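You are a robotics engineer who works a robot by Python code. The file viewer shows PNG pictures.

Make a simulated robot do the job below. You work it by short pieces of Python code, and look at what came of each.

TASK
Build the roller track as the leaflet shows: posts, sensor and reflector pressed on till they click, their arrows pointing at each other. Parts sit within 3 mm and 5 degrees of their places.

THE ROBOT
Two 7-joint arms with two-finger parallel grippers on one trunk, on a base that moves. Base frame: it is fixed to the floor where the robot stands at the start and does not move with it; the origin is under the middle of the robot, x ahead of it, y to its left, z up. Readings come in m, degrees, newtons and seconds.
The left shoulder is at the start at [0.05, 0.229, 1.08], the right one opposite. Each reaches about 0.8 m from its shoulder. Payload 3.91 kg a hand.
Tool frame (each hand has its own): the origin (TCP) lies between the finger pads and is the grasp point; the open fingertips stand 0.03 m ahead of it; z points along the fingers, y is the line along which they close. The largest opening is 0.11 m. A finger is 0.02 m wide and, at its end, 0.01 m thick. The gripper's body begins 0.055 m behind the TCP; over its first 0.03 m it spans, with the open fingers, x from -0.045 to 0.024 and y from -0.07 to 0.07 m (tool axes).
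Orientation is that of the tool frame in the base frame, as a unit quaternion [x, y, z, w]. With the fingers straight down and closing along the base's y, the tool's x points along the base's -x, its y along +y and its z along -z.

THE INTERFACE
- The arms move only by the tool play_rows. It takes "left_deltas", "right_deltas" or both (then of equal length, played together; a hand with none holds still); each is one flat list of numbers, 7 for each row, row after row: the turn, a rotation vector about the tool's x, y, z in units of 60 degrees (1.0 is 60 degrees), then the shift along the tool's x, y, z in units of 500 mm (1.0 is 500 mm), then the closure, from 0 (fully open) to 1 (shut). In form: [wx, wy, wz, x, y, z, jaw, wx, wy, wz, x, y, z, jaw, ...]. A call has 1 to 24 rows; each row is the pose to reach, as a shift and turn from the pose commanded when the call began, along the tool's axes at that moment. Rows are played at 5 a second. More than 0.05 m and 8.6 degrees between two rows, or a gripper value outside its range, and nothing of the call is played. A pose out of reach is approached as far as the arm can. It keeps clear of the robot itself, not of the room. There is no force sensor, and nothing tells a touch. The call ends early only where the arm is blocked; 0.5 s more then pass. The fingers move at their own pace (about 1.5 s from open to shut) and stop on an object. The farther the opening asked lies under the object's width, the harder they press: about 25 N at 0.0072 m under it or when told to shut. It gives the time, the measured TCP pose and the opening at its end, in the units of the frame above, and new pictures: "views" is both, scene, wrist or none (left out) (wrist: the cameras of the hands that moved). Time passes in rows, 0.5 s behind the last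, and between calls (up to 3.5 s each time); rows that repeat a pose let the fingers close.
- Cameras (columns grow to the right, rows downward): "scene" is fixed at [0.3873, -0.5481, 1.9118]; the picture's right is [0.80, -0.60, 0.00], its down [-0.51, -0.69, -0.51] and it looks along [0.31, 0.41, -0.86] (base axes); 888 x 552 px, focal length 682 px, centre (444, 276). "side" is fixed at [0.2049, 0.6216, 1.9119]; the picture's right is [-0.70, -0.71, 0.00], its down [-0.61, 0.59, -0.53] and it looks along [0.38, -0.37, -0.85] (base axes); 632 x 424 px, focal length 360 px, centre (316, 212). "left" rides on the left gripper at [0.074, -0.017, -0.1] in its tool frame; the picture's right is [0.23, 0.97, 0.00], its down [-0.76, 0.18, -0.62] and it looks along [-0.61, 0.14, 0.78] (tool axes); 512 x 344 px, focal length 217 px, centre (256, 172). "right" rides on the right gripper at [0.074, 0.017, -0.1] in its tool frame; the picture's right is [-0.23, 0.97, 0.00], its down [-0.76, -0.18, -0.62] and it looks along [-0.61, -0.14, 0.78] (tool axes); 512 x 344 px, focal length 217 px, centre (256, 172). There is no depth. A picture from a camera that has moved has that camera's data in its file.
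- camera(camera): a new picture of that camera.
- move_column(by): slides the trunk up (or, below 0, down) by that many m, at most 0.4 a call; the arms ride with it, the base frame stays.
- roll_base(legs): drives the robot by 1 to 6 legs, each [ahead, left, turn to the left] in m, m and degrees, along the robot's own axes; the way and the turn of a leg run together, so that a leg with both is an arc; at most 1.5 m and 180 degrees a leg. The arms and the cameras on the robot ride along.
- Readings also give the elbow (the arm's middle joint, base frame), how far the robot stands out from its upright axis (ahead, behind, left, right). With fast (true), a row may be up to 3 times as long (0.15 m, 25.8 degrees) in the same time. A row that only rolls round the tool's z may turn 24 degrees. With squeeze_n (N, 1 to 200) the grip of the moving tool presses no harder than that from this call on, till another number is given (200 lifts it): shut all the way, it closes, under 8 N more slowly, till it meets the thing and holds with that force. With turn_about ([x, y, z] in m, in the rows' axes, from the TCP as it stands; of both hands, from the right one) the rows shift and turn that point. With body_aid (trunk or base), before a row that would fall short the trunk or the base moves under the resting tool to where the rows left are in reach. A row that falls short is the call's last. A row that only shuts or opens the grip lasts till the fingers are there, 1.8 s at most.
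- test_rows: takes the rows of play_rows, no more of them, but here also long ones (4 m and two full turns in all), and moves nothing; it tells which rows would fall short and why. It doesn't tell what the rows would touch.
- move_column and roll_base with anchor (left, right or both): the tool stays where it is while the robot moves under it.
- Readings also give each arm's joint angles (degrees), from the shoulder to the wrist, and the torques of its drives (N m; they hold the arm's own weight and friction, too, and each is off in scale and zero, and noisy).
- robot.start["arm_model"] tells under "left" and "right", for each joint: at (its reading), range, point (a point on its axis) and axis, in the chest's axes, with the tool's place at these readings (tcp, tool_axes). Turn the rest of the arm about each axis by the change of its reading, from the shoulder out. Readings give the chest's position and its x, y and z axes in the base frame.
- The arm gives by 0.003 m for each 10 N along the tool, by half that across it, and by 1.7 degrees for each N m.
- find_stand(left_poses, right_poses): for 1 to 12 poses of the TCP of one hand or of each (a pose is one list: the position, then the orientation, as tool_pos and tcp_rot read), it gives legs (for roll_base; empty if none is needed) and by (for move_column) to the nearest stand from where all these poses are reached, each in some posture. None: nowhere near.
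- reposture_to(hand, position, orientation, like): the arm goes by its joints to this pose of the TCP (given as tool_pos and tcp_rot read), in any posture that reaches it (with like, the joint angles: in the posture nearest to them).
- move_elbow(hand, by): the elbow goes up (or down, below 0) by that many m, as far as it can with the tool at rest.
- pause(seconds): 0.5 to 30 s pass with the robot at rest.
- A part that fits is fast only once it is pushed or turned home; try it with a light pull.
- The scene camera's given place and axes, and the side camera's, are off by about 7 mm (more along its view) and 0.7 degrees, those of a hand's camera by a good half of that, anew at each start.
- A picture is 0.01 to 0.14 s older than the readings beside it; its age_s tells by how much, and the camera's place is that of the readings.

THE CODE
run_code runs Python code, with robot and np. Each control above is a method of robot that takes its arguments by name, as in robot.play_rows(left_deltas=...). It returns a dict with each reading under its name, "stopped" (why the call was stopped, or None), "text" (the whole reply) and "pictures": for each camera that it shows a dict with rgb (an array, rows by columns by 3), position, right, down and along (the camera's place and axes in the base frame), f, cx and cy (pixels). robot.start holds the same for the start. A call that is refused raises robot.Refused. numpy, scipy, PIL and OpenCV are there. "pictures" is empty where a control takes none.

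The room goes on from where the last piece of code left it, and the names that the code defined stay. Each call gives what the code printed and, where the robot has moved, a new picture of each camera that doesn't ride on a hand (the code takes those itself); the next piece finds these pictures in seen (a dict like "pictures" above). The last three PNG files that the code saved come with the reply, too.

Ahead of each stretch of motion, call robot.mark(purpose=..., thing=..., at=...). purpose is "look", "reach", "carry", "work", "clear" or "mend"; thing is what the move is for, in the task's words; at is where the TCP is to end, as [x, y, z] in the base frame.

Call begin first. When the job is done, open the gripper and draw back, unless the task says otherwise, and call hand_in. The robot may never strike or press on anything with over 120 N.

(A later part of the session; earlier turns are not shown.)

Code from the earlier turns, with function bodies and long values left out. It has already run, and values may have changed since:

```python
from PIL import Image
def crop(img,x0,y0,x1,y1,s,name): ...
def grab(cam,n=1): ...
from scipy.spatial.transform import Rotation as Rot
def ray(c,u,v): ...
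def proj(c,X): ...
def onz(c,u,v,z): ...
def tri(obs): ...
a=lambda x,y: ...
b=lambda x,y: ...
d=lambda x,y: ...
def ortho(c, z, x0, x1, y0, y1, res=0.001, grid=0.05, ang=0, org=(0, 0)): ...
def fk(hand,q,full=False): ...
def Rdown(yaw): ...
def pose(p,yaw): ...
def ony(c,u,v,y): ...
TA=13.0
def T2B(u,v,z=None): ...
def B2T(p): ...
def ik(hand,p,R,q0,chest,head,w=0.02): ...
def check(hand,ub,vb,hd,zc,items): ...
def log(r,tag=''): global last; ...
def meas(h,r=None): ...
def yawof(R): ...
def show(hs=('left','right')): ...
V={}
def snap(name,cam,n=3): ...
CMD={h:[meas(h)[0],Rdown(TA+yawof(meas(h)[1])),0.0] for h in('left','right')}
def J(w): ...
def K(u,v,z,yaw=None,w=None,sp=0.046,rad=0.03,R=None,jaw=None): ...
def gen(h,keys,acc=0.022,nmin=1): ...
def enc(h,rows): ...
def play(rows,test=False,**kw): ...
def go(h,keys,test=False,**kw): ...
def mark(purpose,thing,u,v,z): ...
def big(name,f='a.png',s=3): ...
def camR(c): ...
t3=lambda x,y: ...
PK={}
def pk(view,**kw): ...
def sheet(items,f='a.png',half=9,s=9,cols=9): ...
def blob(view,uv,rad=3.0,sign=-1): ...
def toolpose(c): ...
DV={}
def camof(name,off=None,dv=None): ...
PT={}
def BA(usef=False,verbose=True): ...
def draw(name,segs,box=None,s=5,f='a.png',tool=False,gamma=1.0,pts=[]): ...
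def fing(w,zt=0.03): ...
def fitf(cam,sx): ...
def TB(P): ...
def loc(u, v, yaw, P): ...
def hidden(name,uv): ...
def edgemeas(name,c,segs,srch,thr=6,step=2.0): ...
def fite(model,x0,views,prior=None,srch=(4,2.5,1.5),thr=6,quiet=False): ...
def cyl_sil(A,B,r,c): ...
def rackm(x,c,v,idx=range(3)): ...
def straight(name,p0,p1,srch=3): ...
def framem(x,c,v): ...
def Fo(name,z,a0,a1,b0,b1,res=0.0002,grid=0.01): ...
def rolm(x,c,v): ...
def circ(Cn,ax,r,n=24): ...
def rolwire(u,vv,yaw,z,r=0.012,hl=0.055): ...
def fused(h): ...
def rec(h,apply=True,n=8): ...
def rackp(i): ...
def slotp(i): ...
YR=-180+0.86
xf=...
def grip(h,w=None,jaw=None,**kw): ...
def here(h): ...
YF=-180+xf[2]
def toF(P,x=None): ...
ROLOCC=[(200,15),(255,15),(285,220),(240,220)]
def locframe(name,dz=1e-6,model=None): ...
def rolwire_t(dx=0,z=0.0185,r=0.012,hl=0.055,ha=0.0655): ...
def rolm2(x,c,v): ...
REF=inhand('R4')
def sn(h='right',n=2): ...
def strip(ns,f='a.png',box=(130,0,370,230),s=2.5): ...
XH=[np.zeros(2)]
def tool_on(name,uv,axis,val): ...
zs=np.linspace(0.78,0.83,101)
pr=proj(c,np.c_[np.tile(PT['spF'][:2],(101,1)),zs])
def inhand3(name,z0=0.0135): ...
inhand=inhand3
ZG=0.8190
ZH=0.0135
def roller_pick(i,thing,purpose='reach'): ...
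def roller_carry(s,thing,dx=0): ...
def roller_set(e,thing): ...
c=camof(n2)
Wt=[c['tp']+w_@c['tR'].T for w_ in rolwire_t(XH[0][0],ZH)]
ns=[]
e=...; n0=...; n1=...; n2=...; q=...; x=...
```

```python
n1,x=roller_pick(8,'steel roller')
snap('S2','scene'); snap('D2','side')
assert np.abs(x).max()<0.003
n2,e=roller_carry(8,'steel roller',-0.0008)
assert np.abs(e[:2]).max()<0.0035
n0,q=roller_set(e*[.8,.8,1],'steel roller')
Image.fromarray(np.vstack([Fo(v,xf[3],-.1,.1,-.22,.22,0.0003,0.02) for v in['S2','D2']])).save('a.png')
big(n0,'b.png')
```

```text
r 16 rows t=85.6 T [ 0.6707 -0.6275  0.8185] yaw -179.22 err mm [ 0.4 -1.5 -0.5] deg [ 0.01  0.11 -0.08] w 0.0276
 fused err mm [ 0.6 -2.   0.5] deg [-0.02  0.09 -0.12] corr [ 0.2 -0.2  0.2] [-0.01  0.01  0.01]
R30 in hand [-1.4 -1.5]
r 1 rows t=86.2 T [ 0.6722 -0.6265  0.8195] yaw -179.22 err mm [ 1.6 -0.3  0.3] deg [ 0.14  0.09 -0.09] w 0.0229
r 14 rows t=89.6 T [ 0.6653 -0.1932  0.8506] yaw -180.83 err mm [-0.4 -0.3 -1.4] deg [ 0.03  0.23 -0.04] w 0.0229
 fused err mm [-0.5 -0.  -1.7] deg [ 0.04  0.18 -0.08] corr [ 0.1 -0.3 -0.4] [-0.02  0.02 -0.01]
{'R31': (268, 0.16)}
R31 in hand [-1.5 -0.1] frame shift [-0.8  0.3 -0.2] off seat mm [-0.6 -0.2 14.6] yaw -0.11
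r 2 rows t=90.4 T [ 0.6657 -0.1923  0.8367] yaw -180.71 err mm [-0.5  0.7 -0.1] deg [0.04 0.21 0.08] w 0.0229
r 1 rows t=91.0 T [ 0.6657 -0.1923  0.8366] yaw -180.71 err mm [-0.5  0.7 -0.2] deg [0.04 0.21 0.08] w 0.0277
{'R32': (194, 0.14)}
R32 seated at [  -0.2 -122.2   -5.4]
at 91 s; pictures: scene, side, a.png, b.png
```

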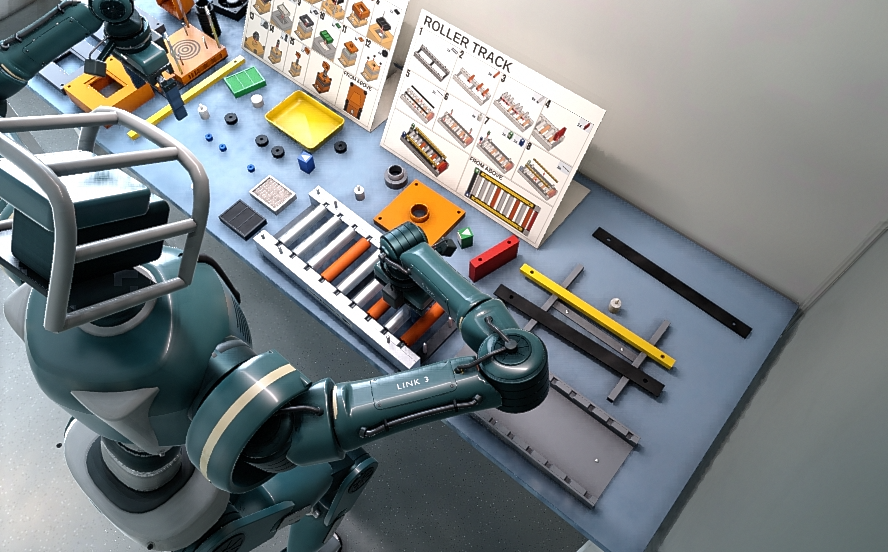

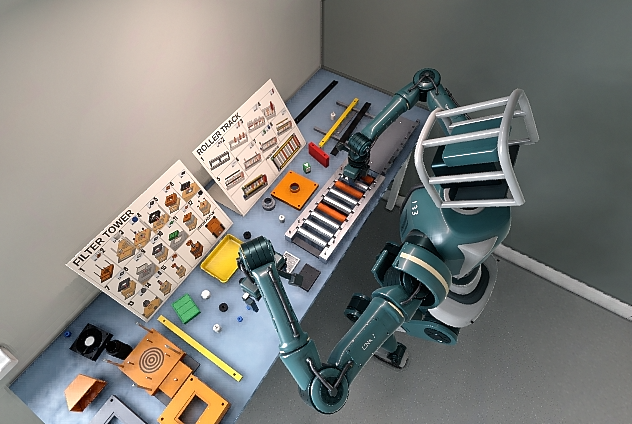

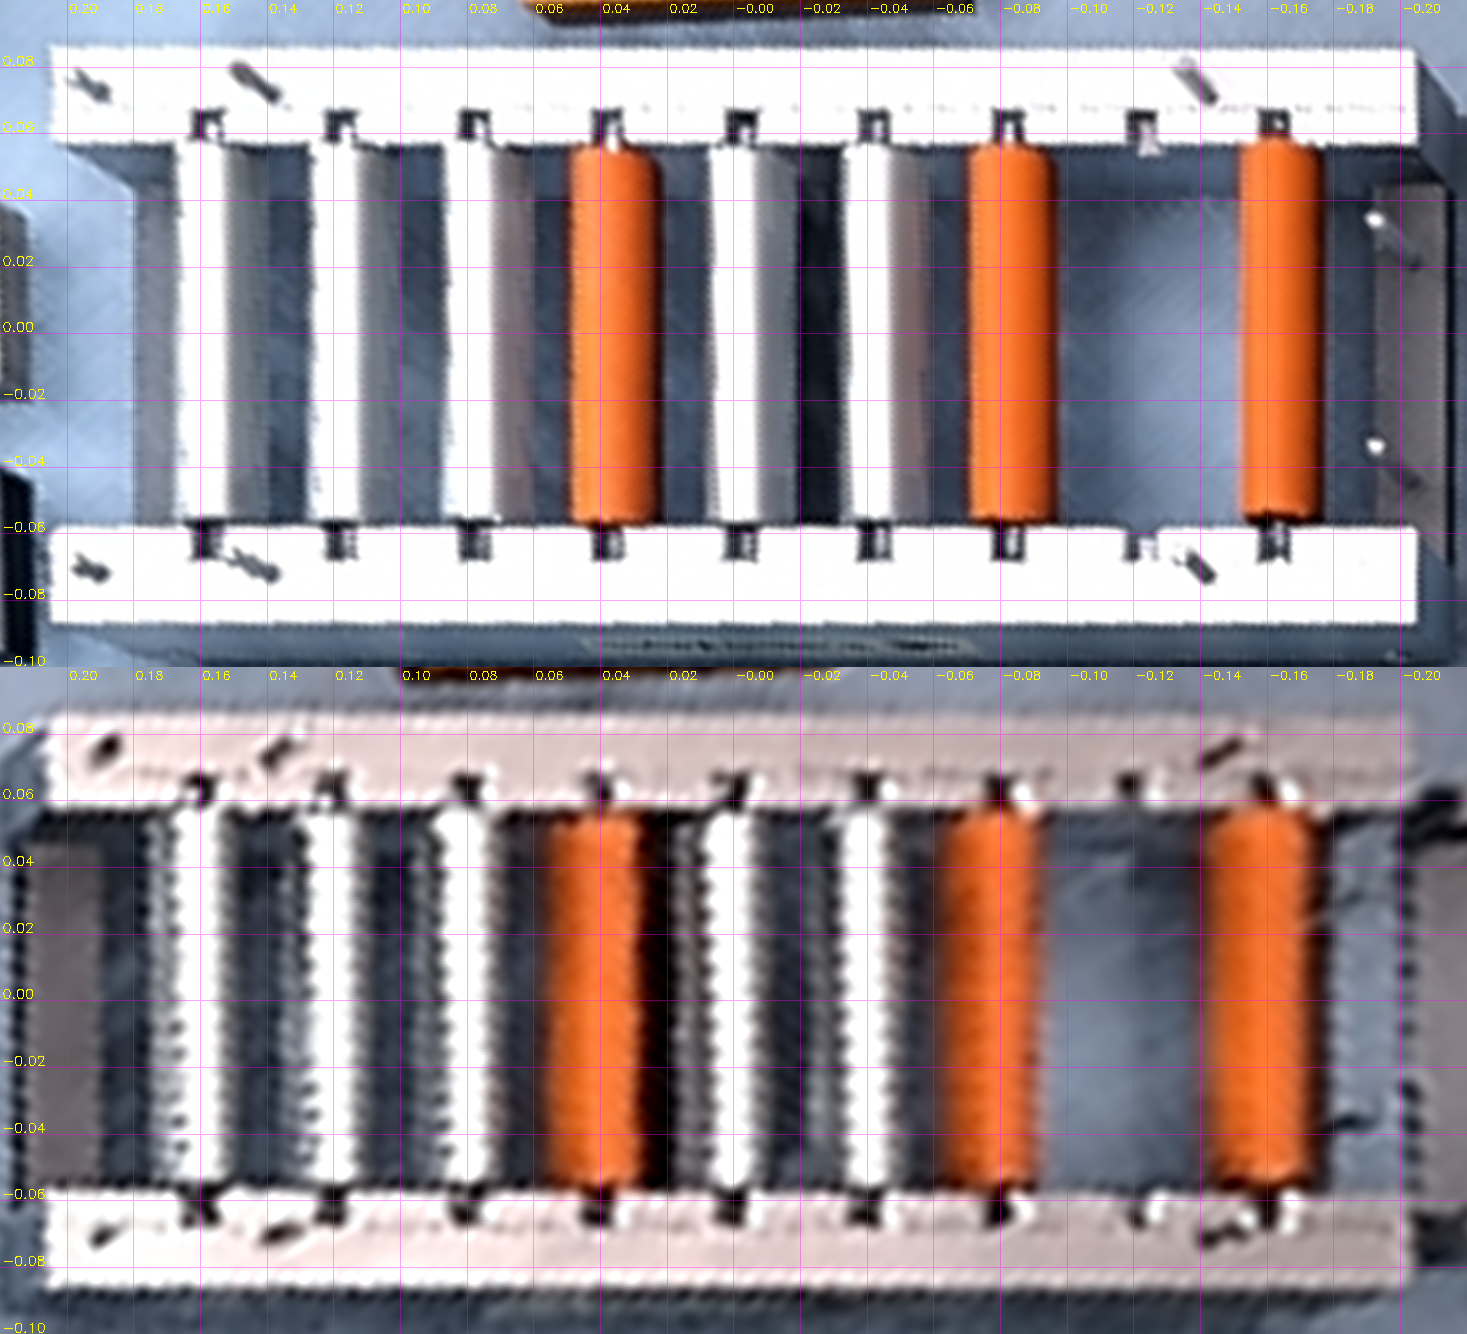

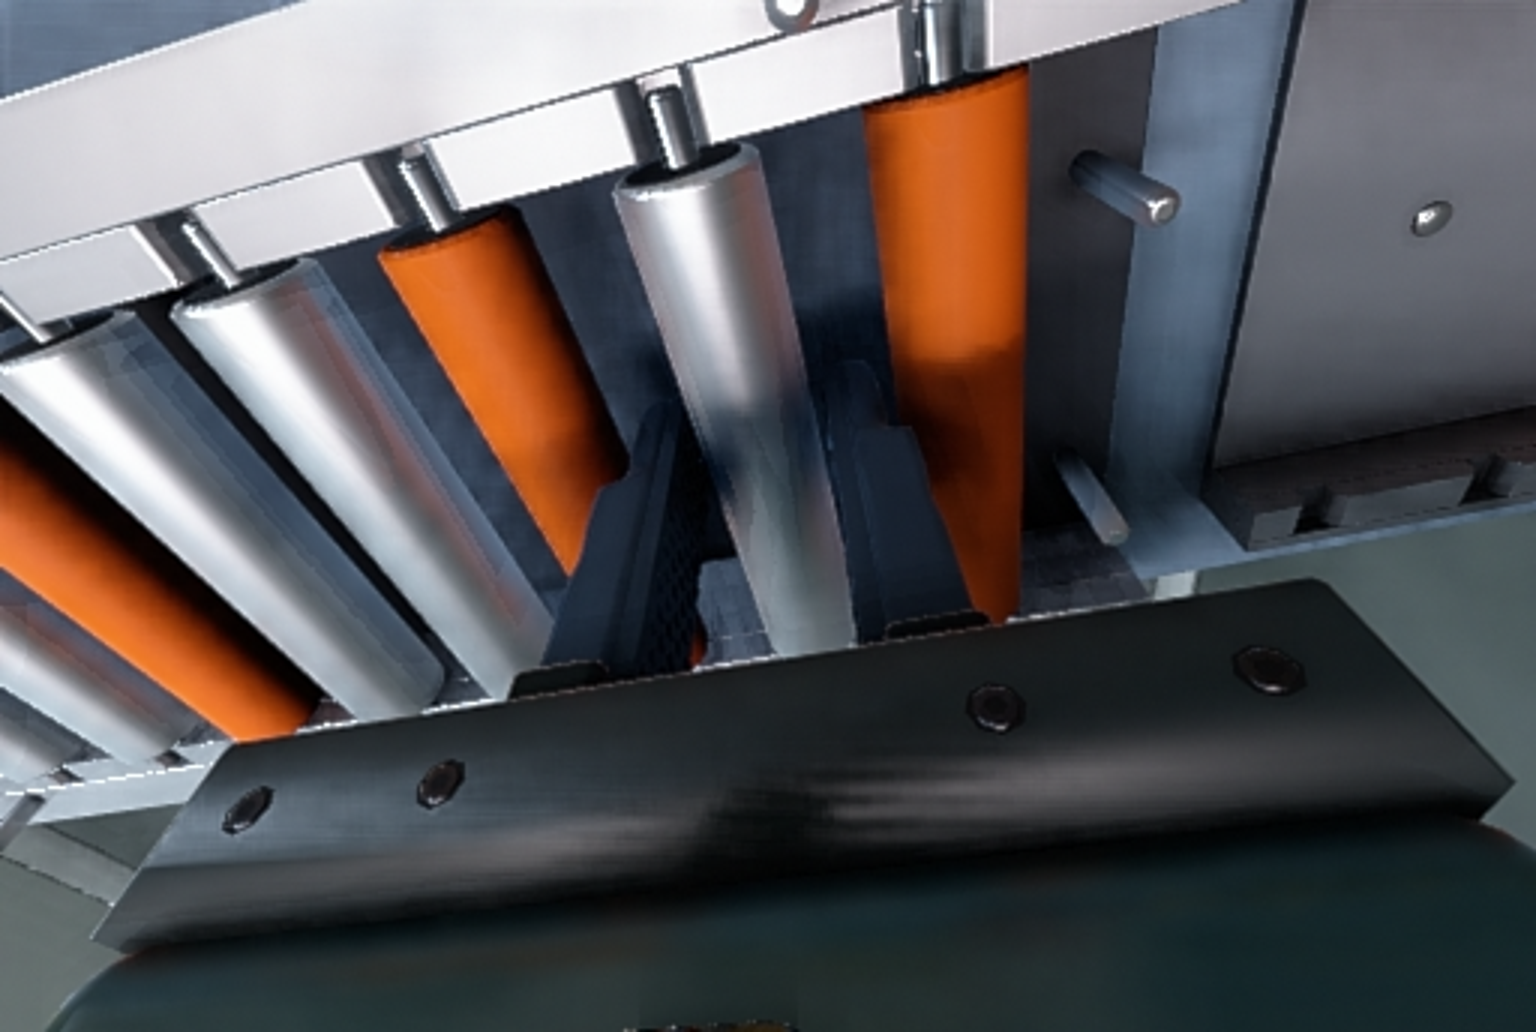

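```python
def boxm(x,c,v=None):
    u,vv,yaw,z,hl,hw=x[:6]; m=0.002
    return loc(u,vv,yaw,np.array([[[-hl+m,-hw,z],[hl-m,-hw,z]],[[-hl+m,hw,z],[hl-m,hw,z]],[[hl,-hw+m,z],[hl,hw-m,z]],[[-hl,-hw+m,z],[-hl,hw-m,z]]]))
p1,p2=B2T(PT['r1']),B2T(PT['r2']); cr=(p1+p2)/2; yr=np.degrees(np.arctan2(p2[1]-p1[1],p2[0]-p1[0])); print(cr,yr,np.linalg.norm(p2-p1))
xs_=fite(boxm,[cr[0],cr[1],yr,cr[2],0.053,0.009],['S0','R0'],prior=[.003,.003,2,.001,.005,.003],srch=(2.5,1.5)); print(xs_)
u0,v0,_=here('right')
mark('reach','end stop',cr[0],cr[1],0.85)
go('right',[K(u0,v0,0.905,sp=0.04,rad=0.03),K(cr[0],cr[1],0.905,-180+yr,w=0.036,rad=0.02),K(cr[0],cr[1],0.885,sp=0.025)])
rec('right'); n=sn(); print(n)
draw(n,boxm(xs_,None),s=3);
```

```text
[ 0.8569 -0.2394  0.8396] -14.709569971080379 0.06790182749266917
{'S0': (55, 0.05), 'R0': (42, 0.09)}
[  0.8584  -0.2404 -14.8351   0.8395   0.054    0.009 ]
r 8 rows t=93.1 T [ 0.8573 -0.2393  0.8859] yaw -194.37 err mm [0.4 0.1 0.9] deg [0.14 0.08 0.33] w 0.0359
 fused err mm [0.5 0.7 0.3] deg [0.08 0.11 0.34] corr [-0.   0.3 -0.1] [-0.    0.04  0.03]
R33
at 93 s; pictures: scene, side, a.png
```

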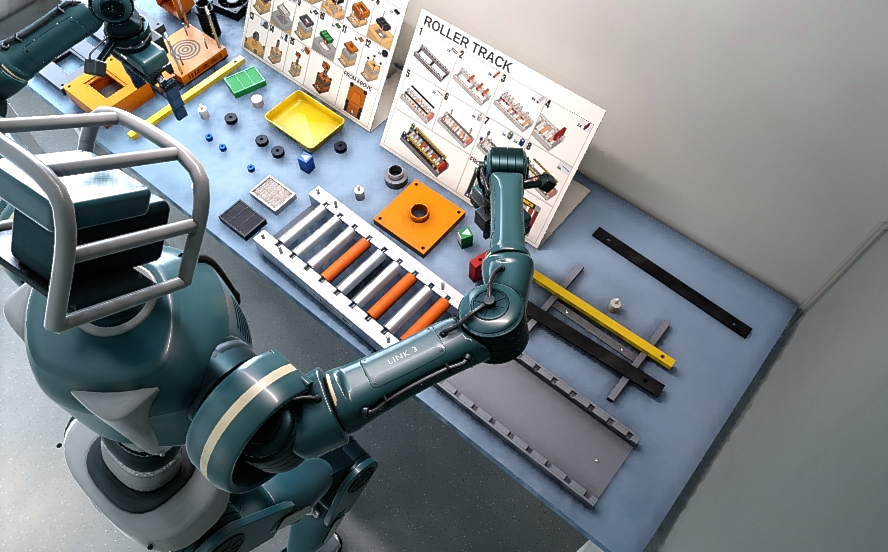

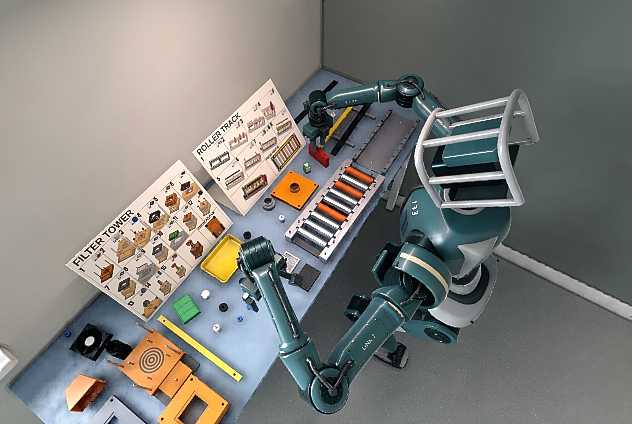

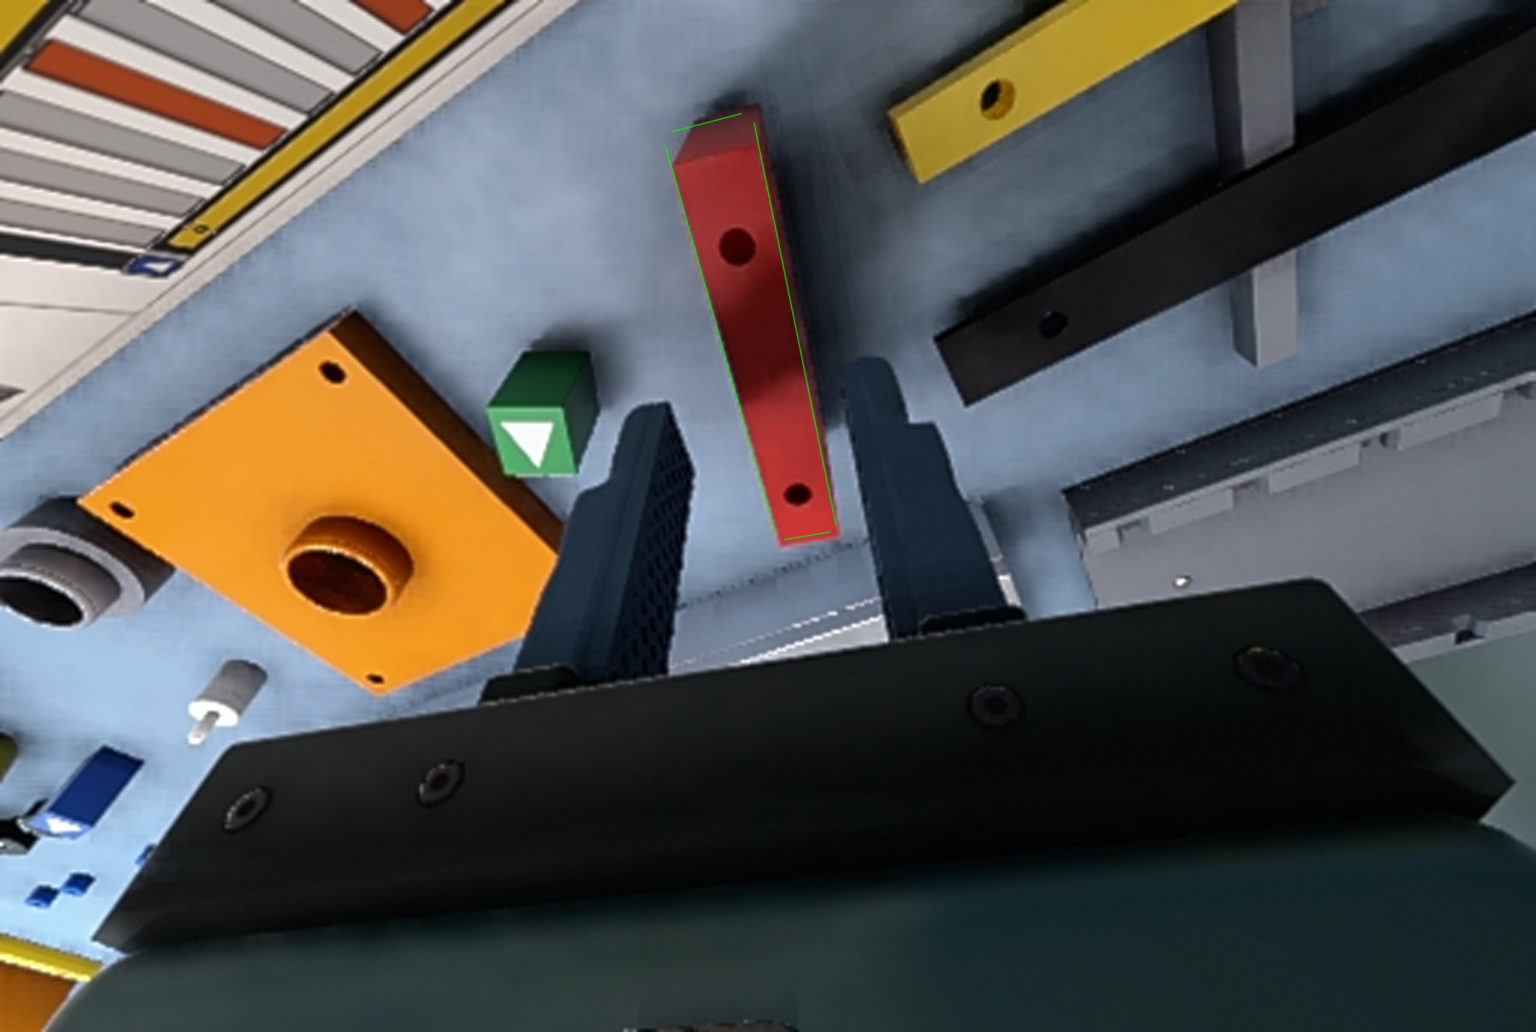

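```python
def holem(x,c,v=None,n=12):
    Cc=circ(TB(x[:3]),[0,0,1],x[3],n); return np.stack([Cc[:-1],Cc[1:]],1)
def holefit(name,uv,z,r=0.0038,thr=3):
    X=B2T(onz(camof(name),*uv,z)); x=fite(lambda x,c,v:holem(x,c,v,16),[*X,r],[name],prior=[.003,.003,1e-6,.002],srch=(2,1.5),thr=thr,quiet=True)
    return proj(camof(name),TB(x[:3])),x
for k,uv,z in[('r2',(737,247),.84),('r1',(797,494),.84),('o3',(332,371),.8),('o2',(121,509),.8),('yA',(997,99),.808),('bA',(1052,323),.8015)]:
    q,x=holefit('R33',t3(*uv),z); print(k,q*3,x); PK[('R33',k)]=q
pk('R33',o1=t3(375,678))
pk('R32',spF=t3(1162,209),spN=t3(1116,535))
BA(verbose=False)
for k in['r1','r2','spF','spN','pFR','pNR','yA','bA']: print(k,B2T(PT[k]),toF(PT[k]))
p1,p2=B2T(PT['r1']),B2T(PT['r2']); cr=(p1+p2)/2; yr=np.degrees(np.arctan2(p2[1]-p1[1],p2[0]-p1[0])); print(cr,yr,np.linalg.norm(p2-p1))
Image.fromarray(ortho(camof('R33'),cr[2],-.07,.07,-.03,.03,0.00015,0.01,ang=TA+yr,org=T2B(cr[0],cr[1]))).save('a.png')
```

```text
r2 [737.2163 247.3527] [ 0.8876 -0.2483  0.84    0.0039]
r1 [797.9479 494.7223] [ 0.8215 -0.231   0.84    0.0036]
o3 [332.6509 372.6924] [ 0.9029 -0.1119  0.8     0.0035]
o2 [121.4947 510.5702] [0.9002 0.001  0.8    0.0033]
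yA [997.6685 100.3877] [ 0.8807 -0.3122  0.808   0.004 ]
bA [1053.2605  325.2185] [ 0.8161 -0.3134  0.8015  0.0039]
scene [5.5 4.6 1.1] [-0.13 -0.15  0.07] sd [3.2 2.4 3.8] [0.13 0.17 0.11]
side [2.9 1.5 0.5] [ 0.16 -0.16  0.46] sd [5.7 4.2 5. ] [0.19 0.3  0.13]
left [ 4.1 -3.9  0.7] [ 0.29 -0.01  0.03] sd [1.6 1.4 2.7] [0.13 0.2  0.12]
right [-2.   0.3 -0.2] [-0.18 -0.33 -0.02] sd [0.6 0.5 2.7] [0.09 0.12 0.11]
D0 rms 0.14 [] 
L0 rms 0.26 [('w1', [0.1, 0.7]), ('cFOL', [-0.7, -0.5])] [-0.1 -0.1 -0. ]
L1 rms 0.15 [] [0.1 0.1 0. ]
R0 rms 0.17 [] [ 0.1  0.1 -0.1]
R1 rms 0.16 [] [-0.1  0.1 -0.1]
R2 rms 0.11 [] [-0.3 -0.  -0.1]
R3 rms 0.11 [] [-0.  -0.   0.2]
R32 rms 0.10 [] [-0.  -0.2  0.2]
R33 rms 0.04 [] [ 0.3  0.2 -0.1]
S0 rms 0.15 [] 
r1 [ 0.823  -0.2312  0.8416] [ 0.1583 -0.1585  0.8416]
r2 [ 0.8885 -0.2484  0.8415] [ 0.224  -0.1748  0.8415]
spF [ 0.6977 -0.2642  0.8288] [ 0.0334 -0.1932  0.8288]
spN [ 0.6299 -0.2632  0.8292] [-0.0344 -0.1931  0.8292]
pFR [ 0.7362 -0.2134  0.8485] [ 0.0711 -0.1419  0.8485]
pNR [ 0.5919 -0.2112  0.8481] [-0.0732 -0.1417  0.8481]
yA [ 0.8816 -0.3116  0.8096] [ 0.2179 -0.2381  0.8096]
bA [ 0.8171 -0.313   0.8024] [ 0.1534 -0.2404  0.8024]
[ 0.8558 -0.2398  0.8415] -14.75504264392985 0.06768159655587895
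at 93 s; pictures: a.png
```

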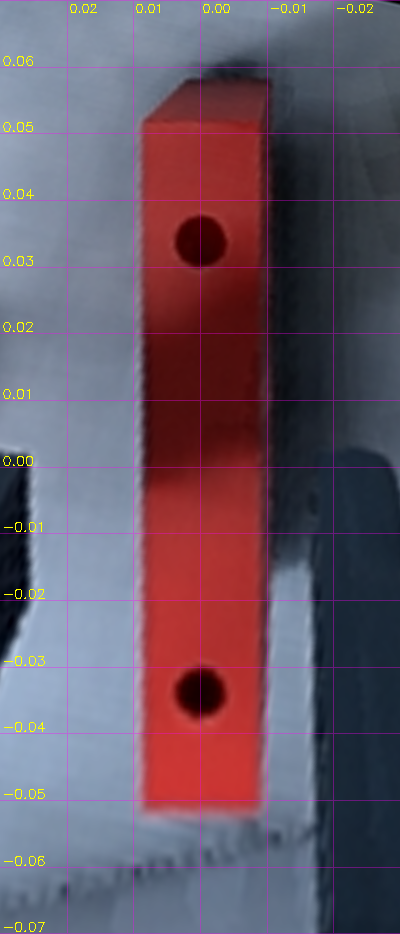

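```python
xf=fite(framem,xf,['R0','R1','R2','R3','R32','S0'],prior=[.005,.005,1,.003,.002,.002,.002,.003,.0003,.001,.002],srch=(2,1.25,1.0)); print(xf)
SPB=(toF(PT['spF'])+toF(PT['spN']))/2; print(SPB)
def F2T(a_,b_,x=None):
    x=xf if x is None else x; return B2T(loc(x[0],x[1],x[2],[a_,b_,0]))[:2]
go('right',[K(cr[0],cr[1],0.865,-180+yr,sp=0.02,rad=0.005),K(cr[0],cr[1],0.8505,sp=0.012)])
grip('right',jaw=1.0)
u,v=F2T(0,SPB[1]); YF=-180+xf[2]
mark('carry','end stop',u,v,0.8615)
go('right',[K(cr[0],cr[1],0.915,sp=0.03,rad=0.03),K(u,v,0.915,YF,sp=0.04,rad=0.012),K(u,v,0.899,sp=0.015)])
rec('right'); n=sn(); print(n); big(n)
```

```text
{'R0': (230, 0.11), 'R1': (74, 0.22), 'R2': (199, 0.24), 'R3': (128, 0.12), 'R32': (164, 0.15), 'S0': (318, 0.14)}
[ 0.6665 -0.0706 -0.8114  0.8272  0.2042  0.0579  0.0861 -0.0024  0.04    0.0051  0.068 ]
[ 0.0001 -0.1931  0.829 ]
r 3 rows t=94.1 T [ 0.8568 -0.2394  0.8509] yaw -194.37 err mm [1.  0.4 0.4] deg [0.14 0.08 0.38] w 0.0359
r 1 rows t=94.8 T [ 0.8568 -0.2394  0.851 ] yaw -194.83 err mm [1.  0.4 0.5] deg [ 0.03  0.11 -0.08] w 0.0173
r 9 rows t=97.0 T [ 0.6629 -0.2632  0.8988] yaw -180.71 err mm [-0.8  0.5 -0.2] deg [-0.23  0.03  0.1 ] w 0.0173
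 fused err mm [-0.7  0.3 -0.8] deg [-0.24  0.01  0.1 ] corr [-0.2  0.1 -0.2] [-0.03  0.01  0.03]
R34
at 97 s; pictures: scene, side, a.png
```

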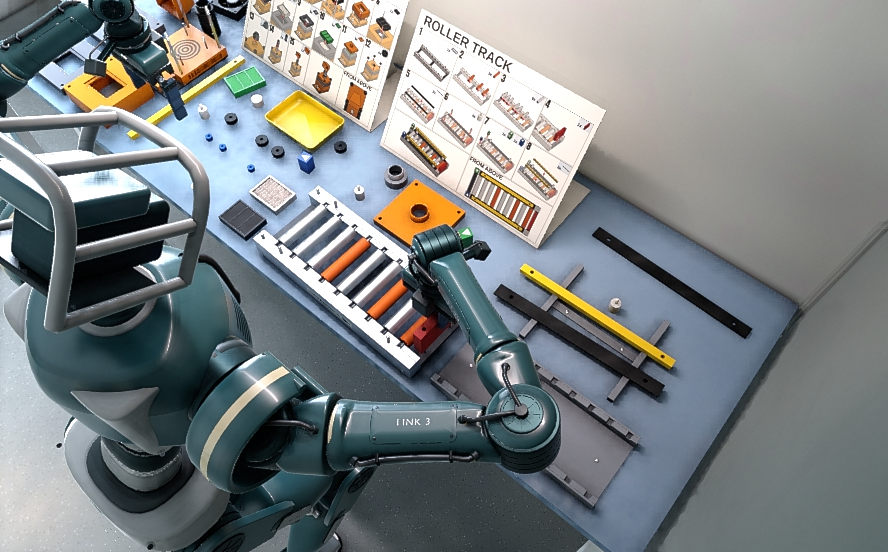

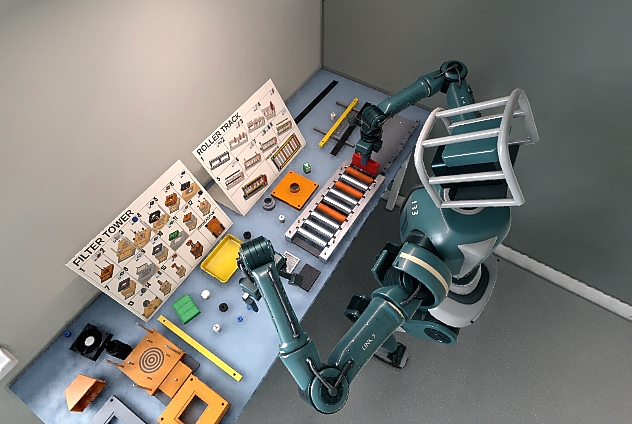

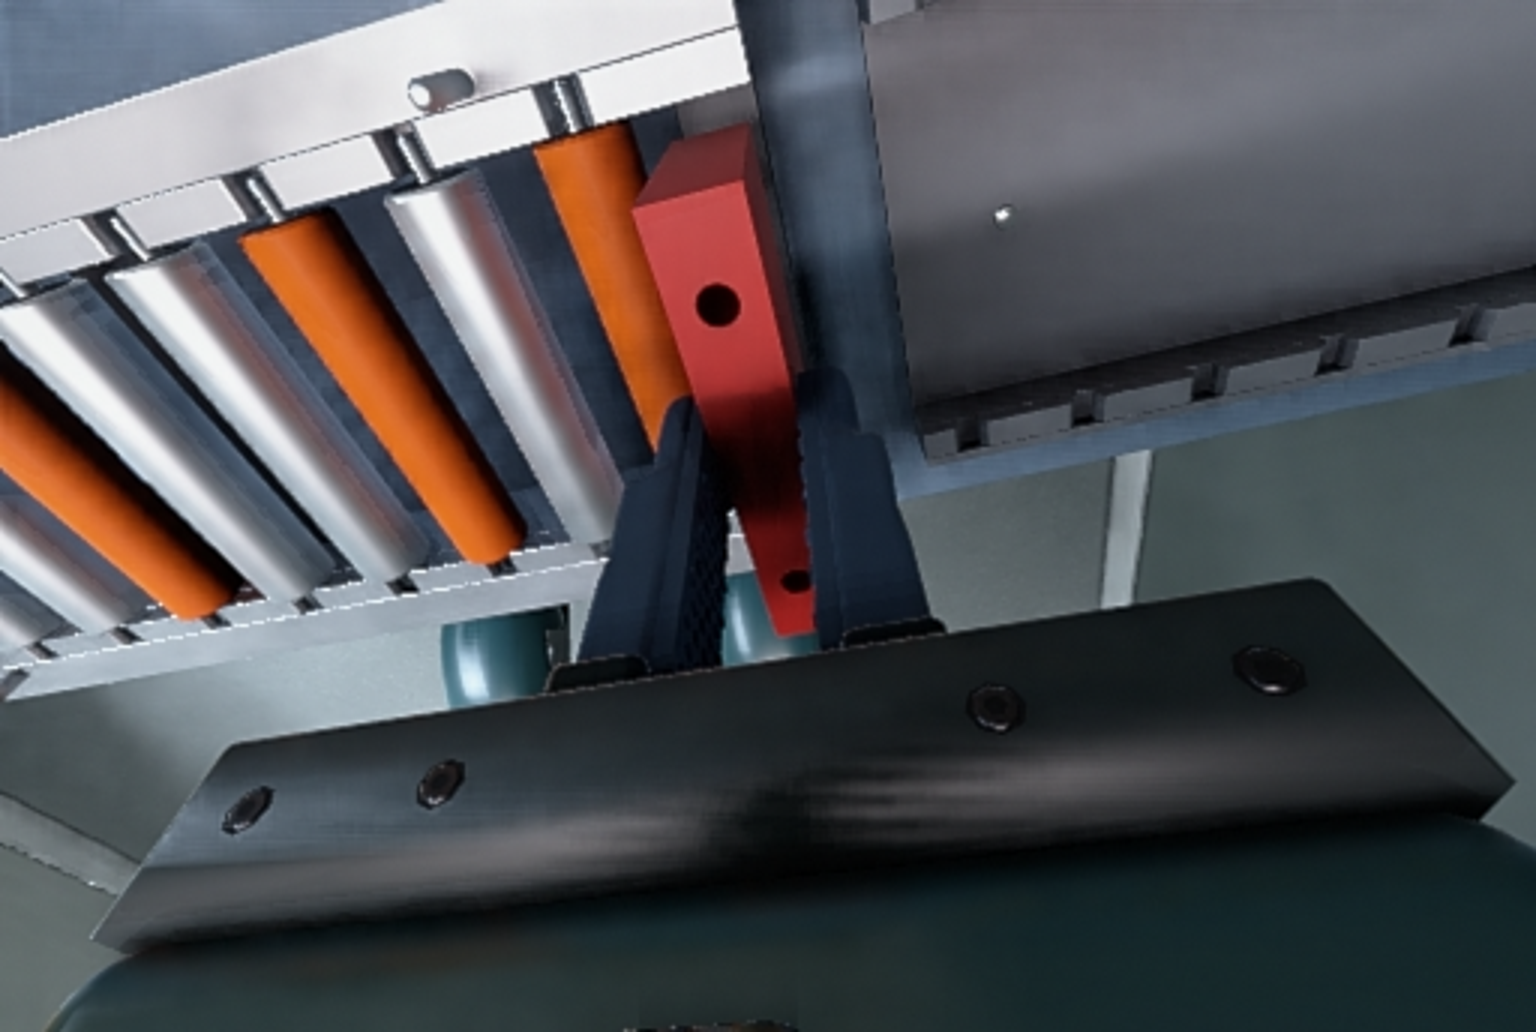

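```python
def t_box(x,c,v):
    dx,dy,dz,rx,ry,rz=x; Rr=Rot.from_euler('xyz',[rx,ry,rz],degrees=True); hl,hw,Hh=0.052,0.009,0.056; o=[]
    o+=[[[hl,-hw+.002,0],[hl,hw-.002,0]],[[hl,-hw+.002,Hh],[hl,hw-.002,Hh]],[[.015,-hw,0],[hl-.002,-hw,0]],[[.015,hw,0],[hl-.002,hw,0]],[[hl,-hw,.003],[hl,-hw,Hh-.003]],[[-hl,-hw+.002,0],[-hl,.003,0]],[[-hl+.002,-hw,0],[-.025,-hw,0]]]
    for s in(-1,1):
        Cc=circ([s*.034,0,0],[0,0,1],.0039,12); o+=list(np.stack([Cc[:-1],Cc[1:]],1))
    o=Rr.apply(np.array(o).reshape(-1,3))+[dx,dy,dz]
    return (c['tp']+o@c['tR'].T).reshape(-1,2,3)
V['R34']['occ']=[]; hidden('R34',np.zeros((1,2))); V['R34']['mask'][150:215,245:268]=0
xb=fite(t_box,[0,0,0.009,0,0,0],['R34'],prior=[.003,.002,.003,1,2,1],srch=(3,1.5,1.25)); print(xb)
V['R34']['occ']=[[(205,38),(255,38),(275,215),(255,215)]]
xl=locframe('R34',0.001); print((xl-xf)[:4]); c=camof('R34')
Rr=Rot.from_euler('xyz',xb[3:],degrees=True)
for s in(1,-1):
    X=c['tp']+c['tR']@(Rr.apply([s*.034,0,.056])+xb[:3]); print('hole bottom vs pin',((toF(X,xl)-[s*.034,SPB[1],SPB[2]+xl[3]-xf[3]])*1000).round(1))
print('strip pin',toF(onz(c,*t3(420,96),0.8485+xl[3]-xf[3]),xl),toF(PT['pFR']))
draw('R34',list(t_box(xb,c,None))+list(framem(xl,None,None)),(60,0,340,230),5);
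```

```text
{'R34': (143, 0.09)}
[-0.0008  0.0001  0.009  -0.1373  0.3063 -0.2147]
{'R34': (255, 0.15)}
[-0.0007  0.0006 -0.0157 -0.0004]
hole bottom vs pin [-0.4 -0.7  4.8]
hole bottom vs pin [-0.4 -1.1  4.5]
strip pin [ 0.0719 -0.1419  0.8481] [ 0.0717 -0.1417  0.8485]
at 97 s; pictures: a.png
```

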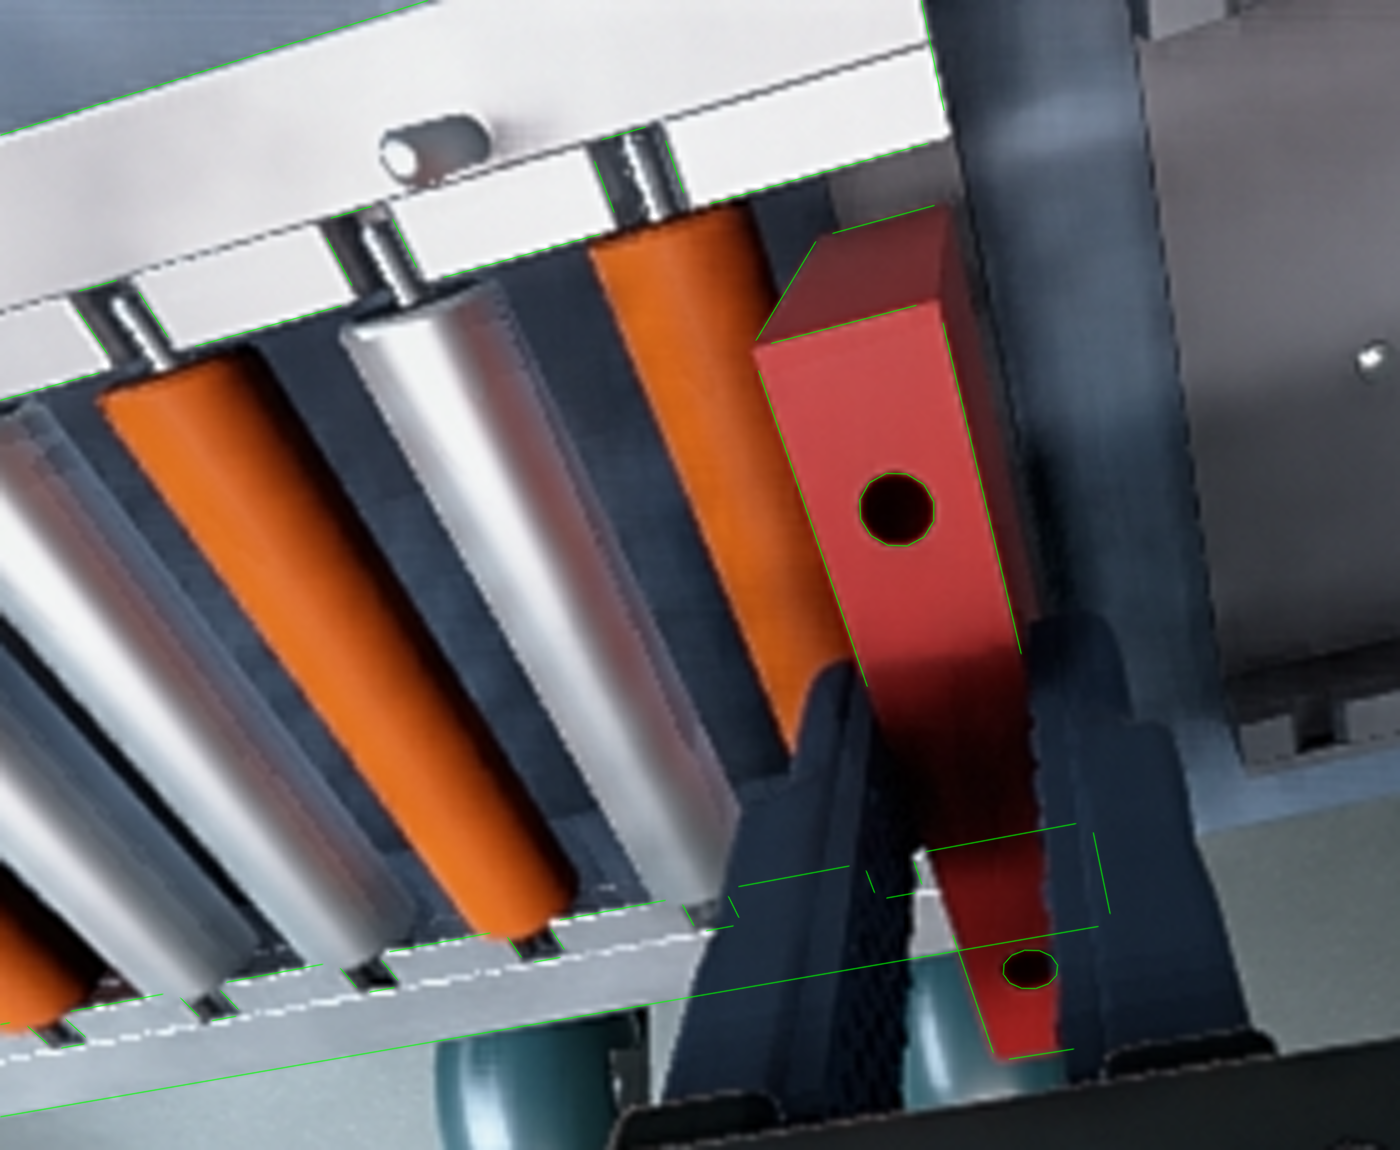

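```python
u,v,z=here('right')
go('right',[K(u+0.0004,v+0.0008,z-0.003,sp=0.005,rad=0.001),K(u+0.0004,v+0.0008,z-0.0115,sp=0.005)])
dz=fused('right')[0][2]-CMD['right'][0][2]; print(dz)
n1=sn()
if dz<0.002:
    go('right',[K(u+0.0004,v+0.0008,z-0.037,sp=0.01)]); n2=sn(); print(fused('right')[0][2]-CMD['right'][0][2])
    strip([n1,n2],s=3)
else: strip([n1],s=3)
```

```text
r 3 rows t=98.4 T [ 0.6643 -0.2624  0.8888] yaw -180.83 err mm [0.3 0.4 1.5] deg [-0.33 -0.08 -0.04] w 0.0173
0.0012933888545751948
r 3 rows t=99.4 T [ 0.6631 -0.2625  0.8652] yaw -180.83 err mm [-0.8  0.3  3.4] deg [-0.33 -0.08 -0.04] w 0.0173
0.0034110684809401937
at 99 s; pictures: scene, side, a.png
```

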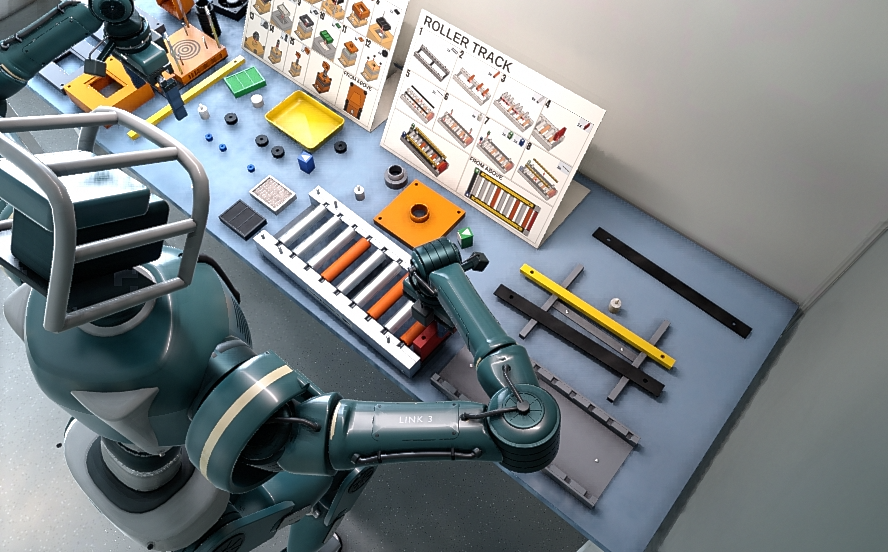

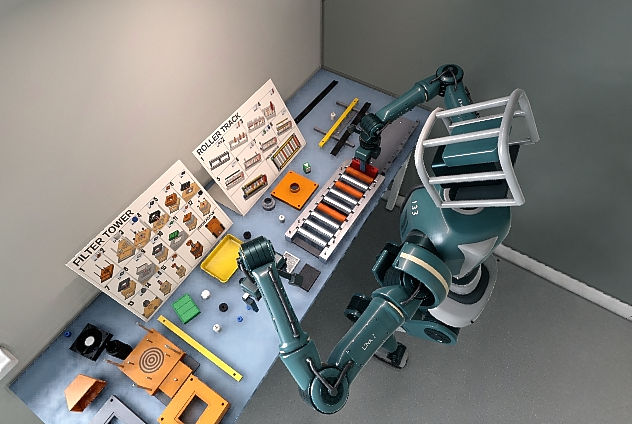

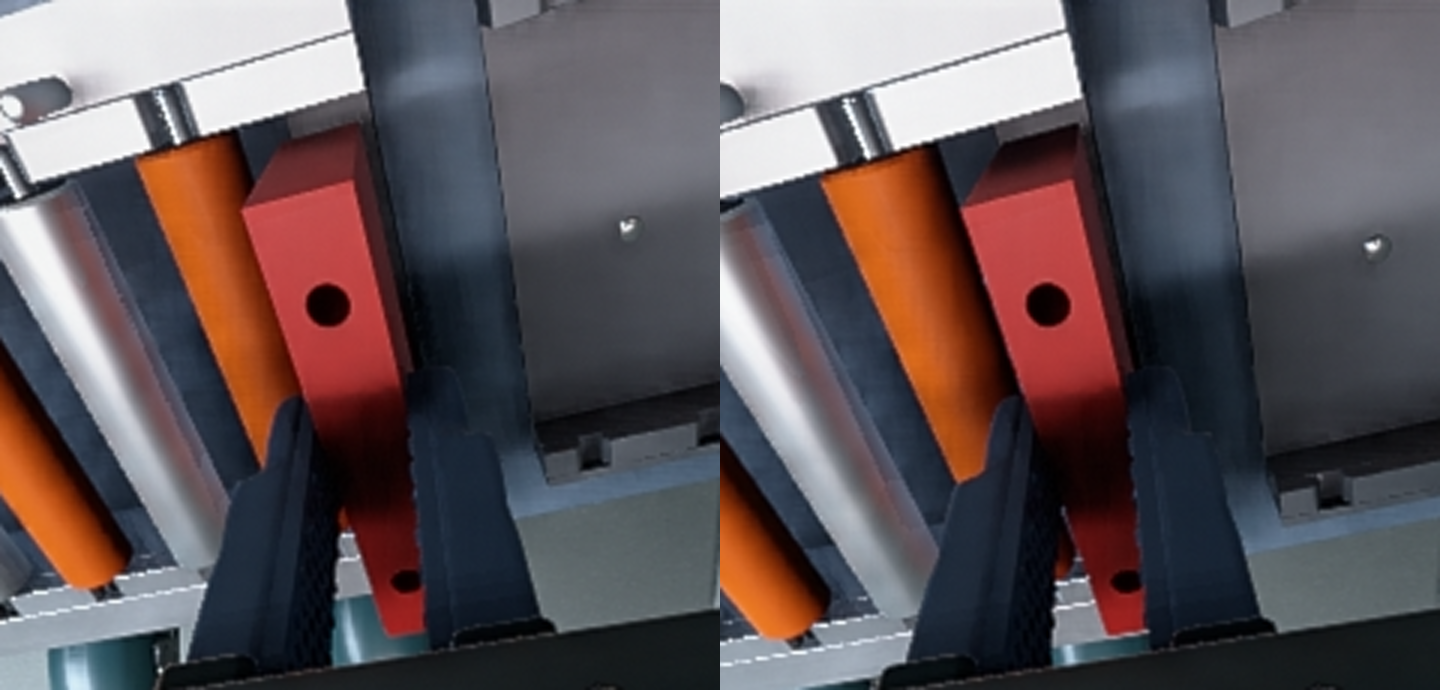

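```python
V['R36']['occ']=[[(238,38),(290,38),(275,215),(255,215)],[(205,60),(255,38),(275,215),(255,215)]]
xl=locframe('R36',0.002); c=camof('R36'); print((xl-xf)[:4],'bottom below frame top',c['tp'][2]+0.065-0.13-xl[3])
def barm(x,c,v):
    return loc(xf[0],xf[1],xf[2],np.array([[[-.04,x[0],x[2]],[.052,x[0],x[2]]],[[-.04,x[1],x[2]],[.052,x[1],x[2]]]]))
for vs in(['R2','R3','R32','R1','R0'],):
    xb_=fite(barm,[-0.183,-0.204,0.798],vs,prior=[.003,.003,.005],srch=(3,2,1.25)); print(xb_,xb_[2]-xf[3])
c=camof('R32'); zs=np.linspace(0.78,0.83,201); pr=proj(c,np.c_[np.tile(PT['spF'][:2],(201,1)),zs]); print('pin foot',zs[np.linalg.norm(pr-t3(1087,167),axis=1).argmin()])
draw('R32',barm(xb_,None,None),(300,0,460,200),6,'b.png',gamma=0.6)
draw('R36',[],(190,10,290,90),12,'a.png',gamma=0.6);
```

```text
{'R36': (242, 0.16)}
[-0.0002  0.0004 -0.0047  0.0004] bottom below frame top -0.02742739810764061
{'R2': (74, 0.15), 'R3': (57, 0.16), 'R32': (77, 0.15), 'R1': (35, 0.65), 'R0': (46, 0.77)}
[-0.1826 -0.2041  0.7974] -0.02989272806749732
pin foot 0.79875
at 99 s; pictures: b.png, a.png
```

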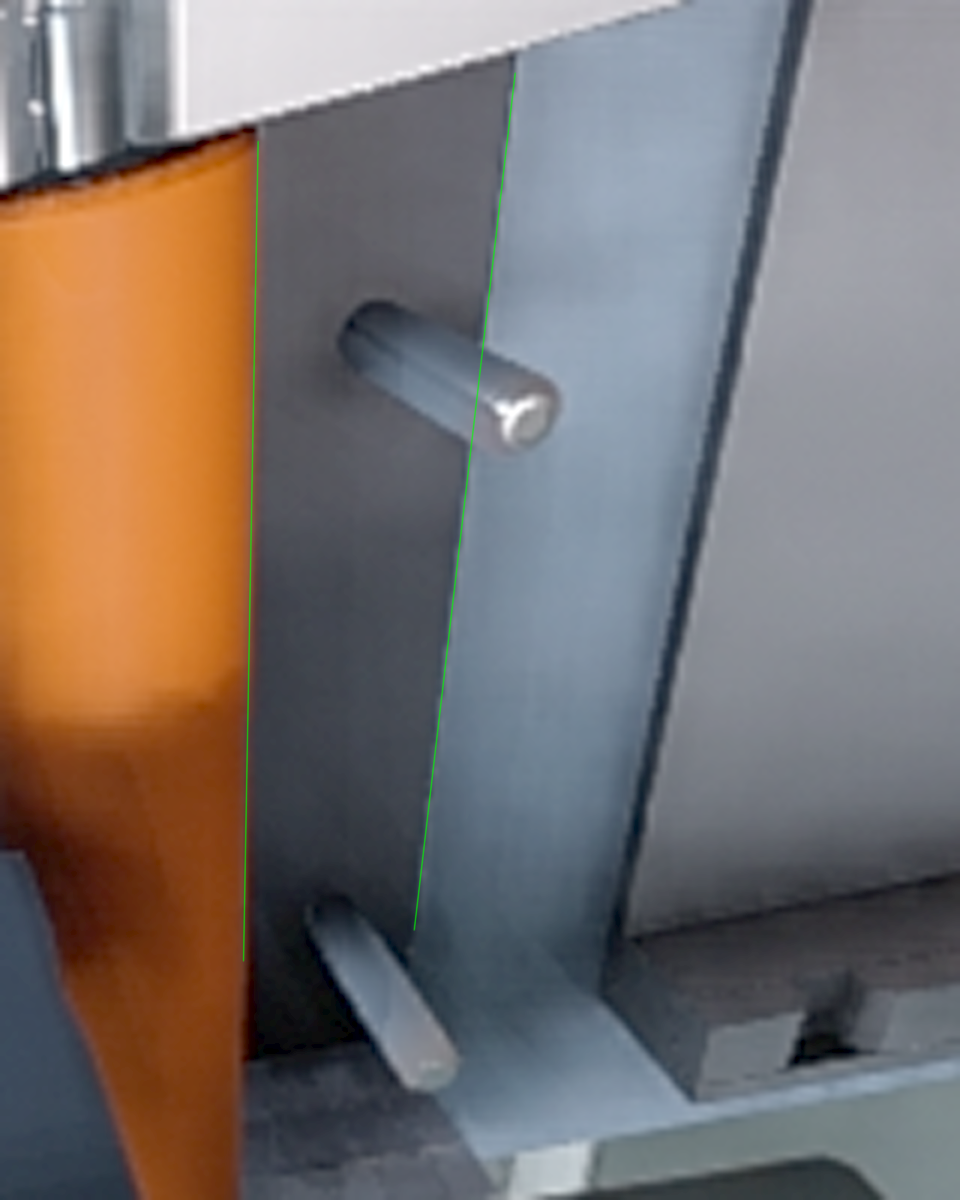

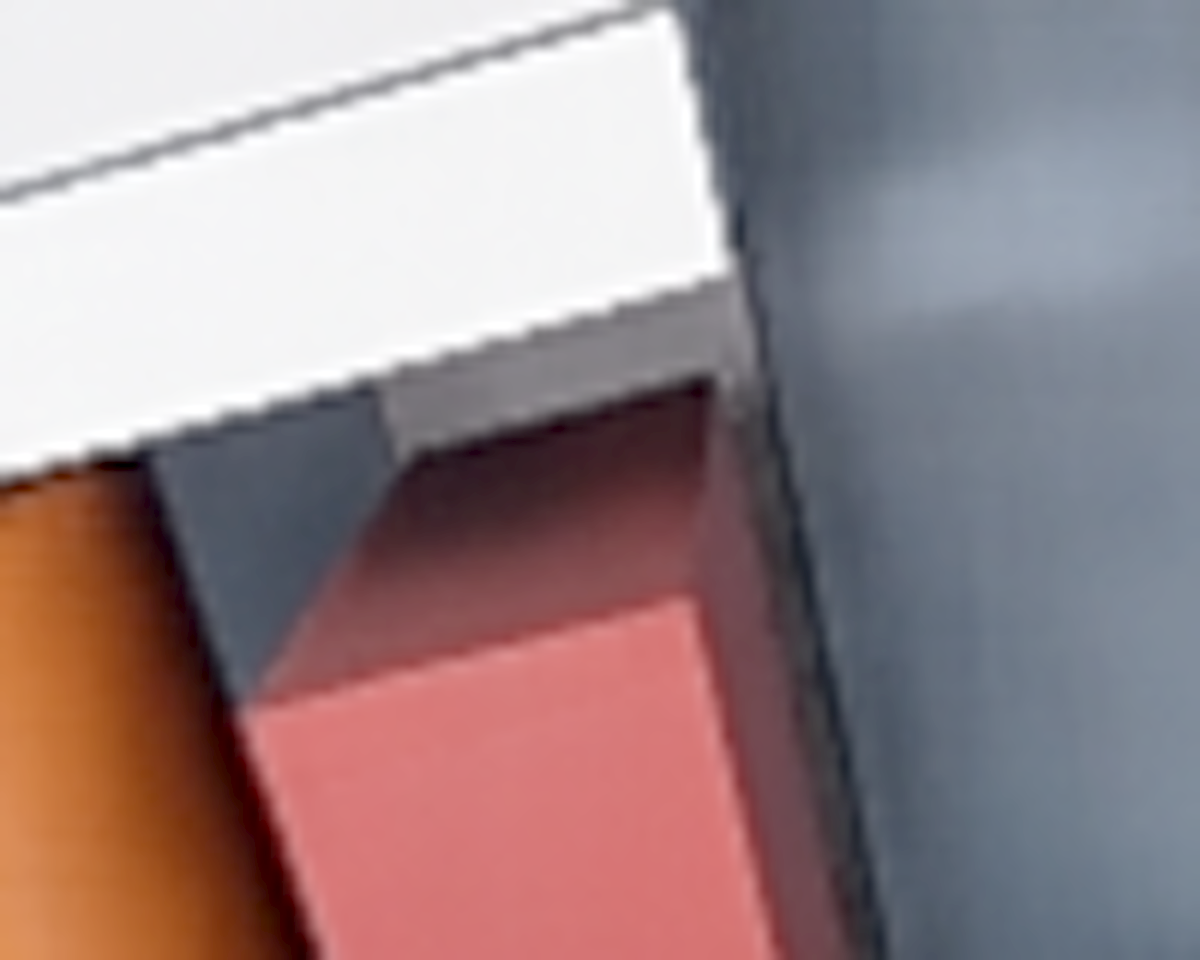

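```python
def anchor(name,occ=None,full=False):
    # shift the view's pose so that the frame lies at xf
    DV[name]=np.zeros(6)
    if occ is not None: V[name]['occ']=occ
    xl=fite(framem,xf,[name],prior=[.003,.003,.3,.001]+[1e-6]*7,srch=(3,1.5,1.25),quiet=True)
    c=camof(name); Rz=Rot.from_euler('z',xf[2]-xl[2],degrees=True)
    p=Rz.apply(c['tp']-T2B(xl[0],xl[1],xl[3]))+T2B(xf[0],xf[1],xf[3])
    DV[name]=np.r_[p-c['tp'],Rz.as_rotvec()]; return DV[name]
AV=['R4','R6','R14','R15','R17','R18','R22','R23','R11','R12','R8','R31','R34']
for n in AV: anchor(n)
def FB(a_,b_,z): return loc(xf[0],xf[1],xf[2],[a_,b_,z])
PIN={'FL':[.072,.138,.8485],'NL':[-.072,.138,.8485],'FR':[.072,-.142,.8485],'NR':[-.072,-.142,.8485],'sF':[.072,.19,.840],'sN':[-.072,.19,.840]}
it=[]
for k,p in PIN.items():
    for n in AV+['R0','R2']:
        uv=proj(camof(n),FB(p[0],p[1],(p[2]+xf[3])/2))
        if not hidden(n,uv[None])[0]: it.append((n,k,uv,proj(camof(n),FB(*p))))
print(len(it)); sheet(it,'a.png',half=24,s=4,cols=8)
```

```text
22
at 99 s; pictures: a.png
```

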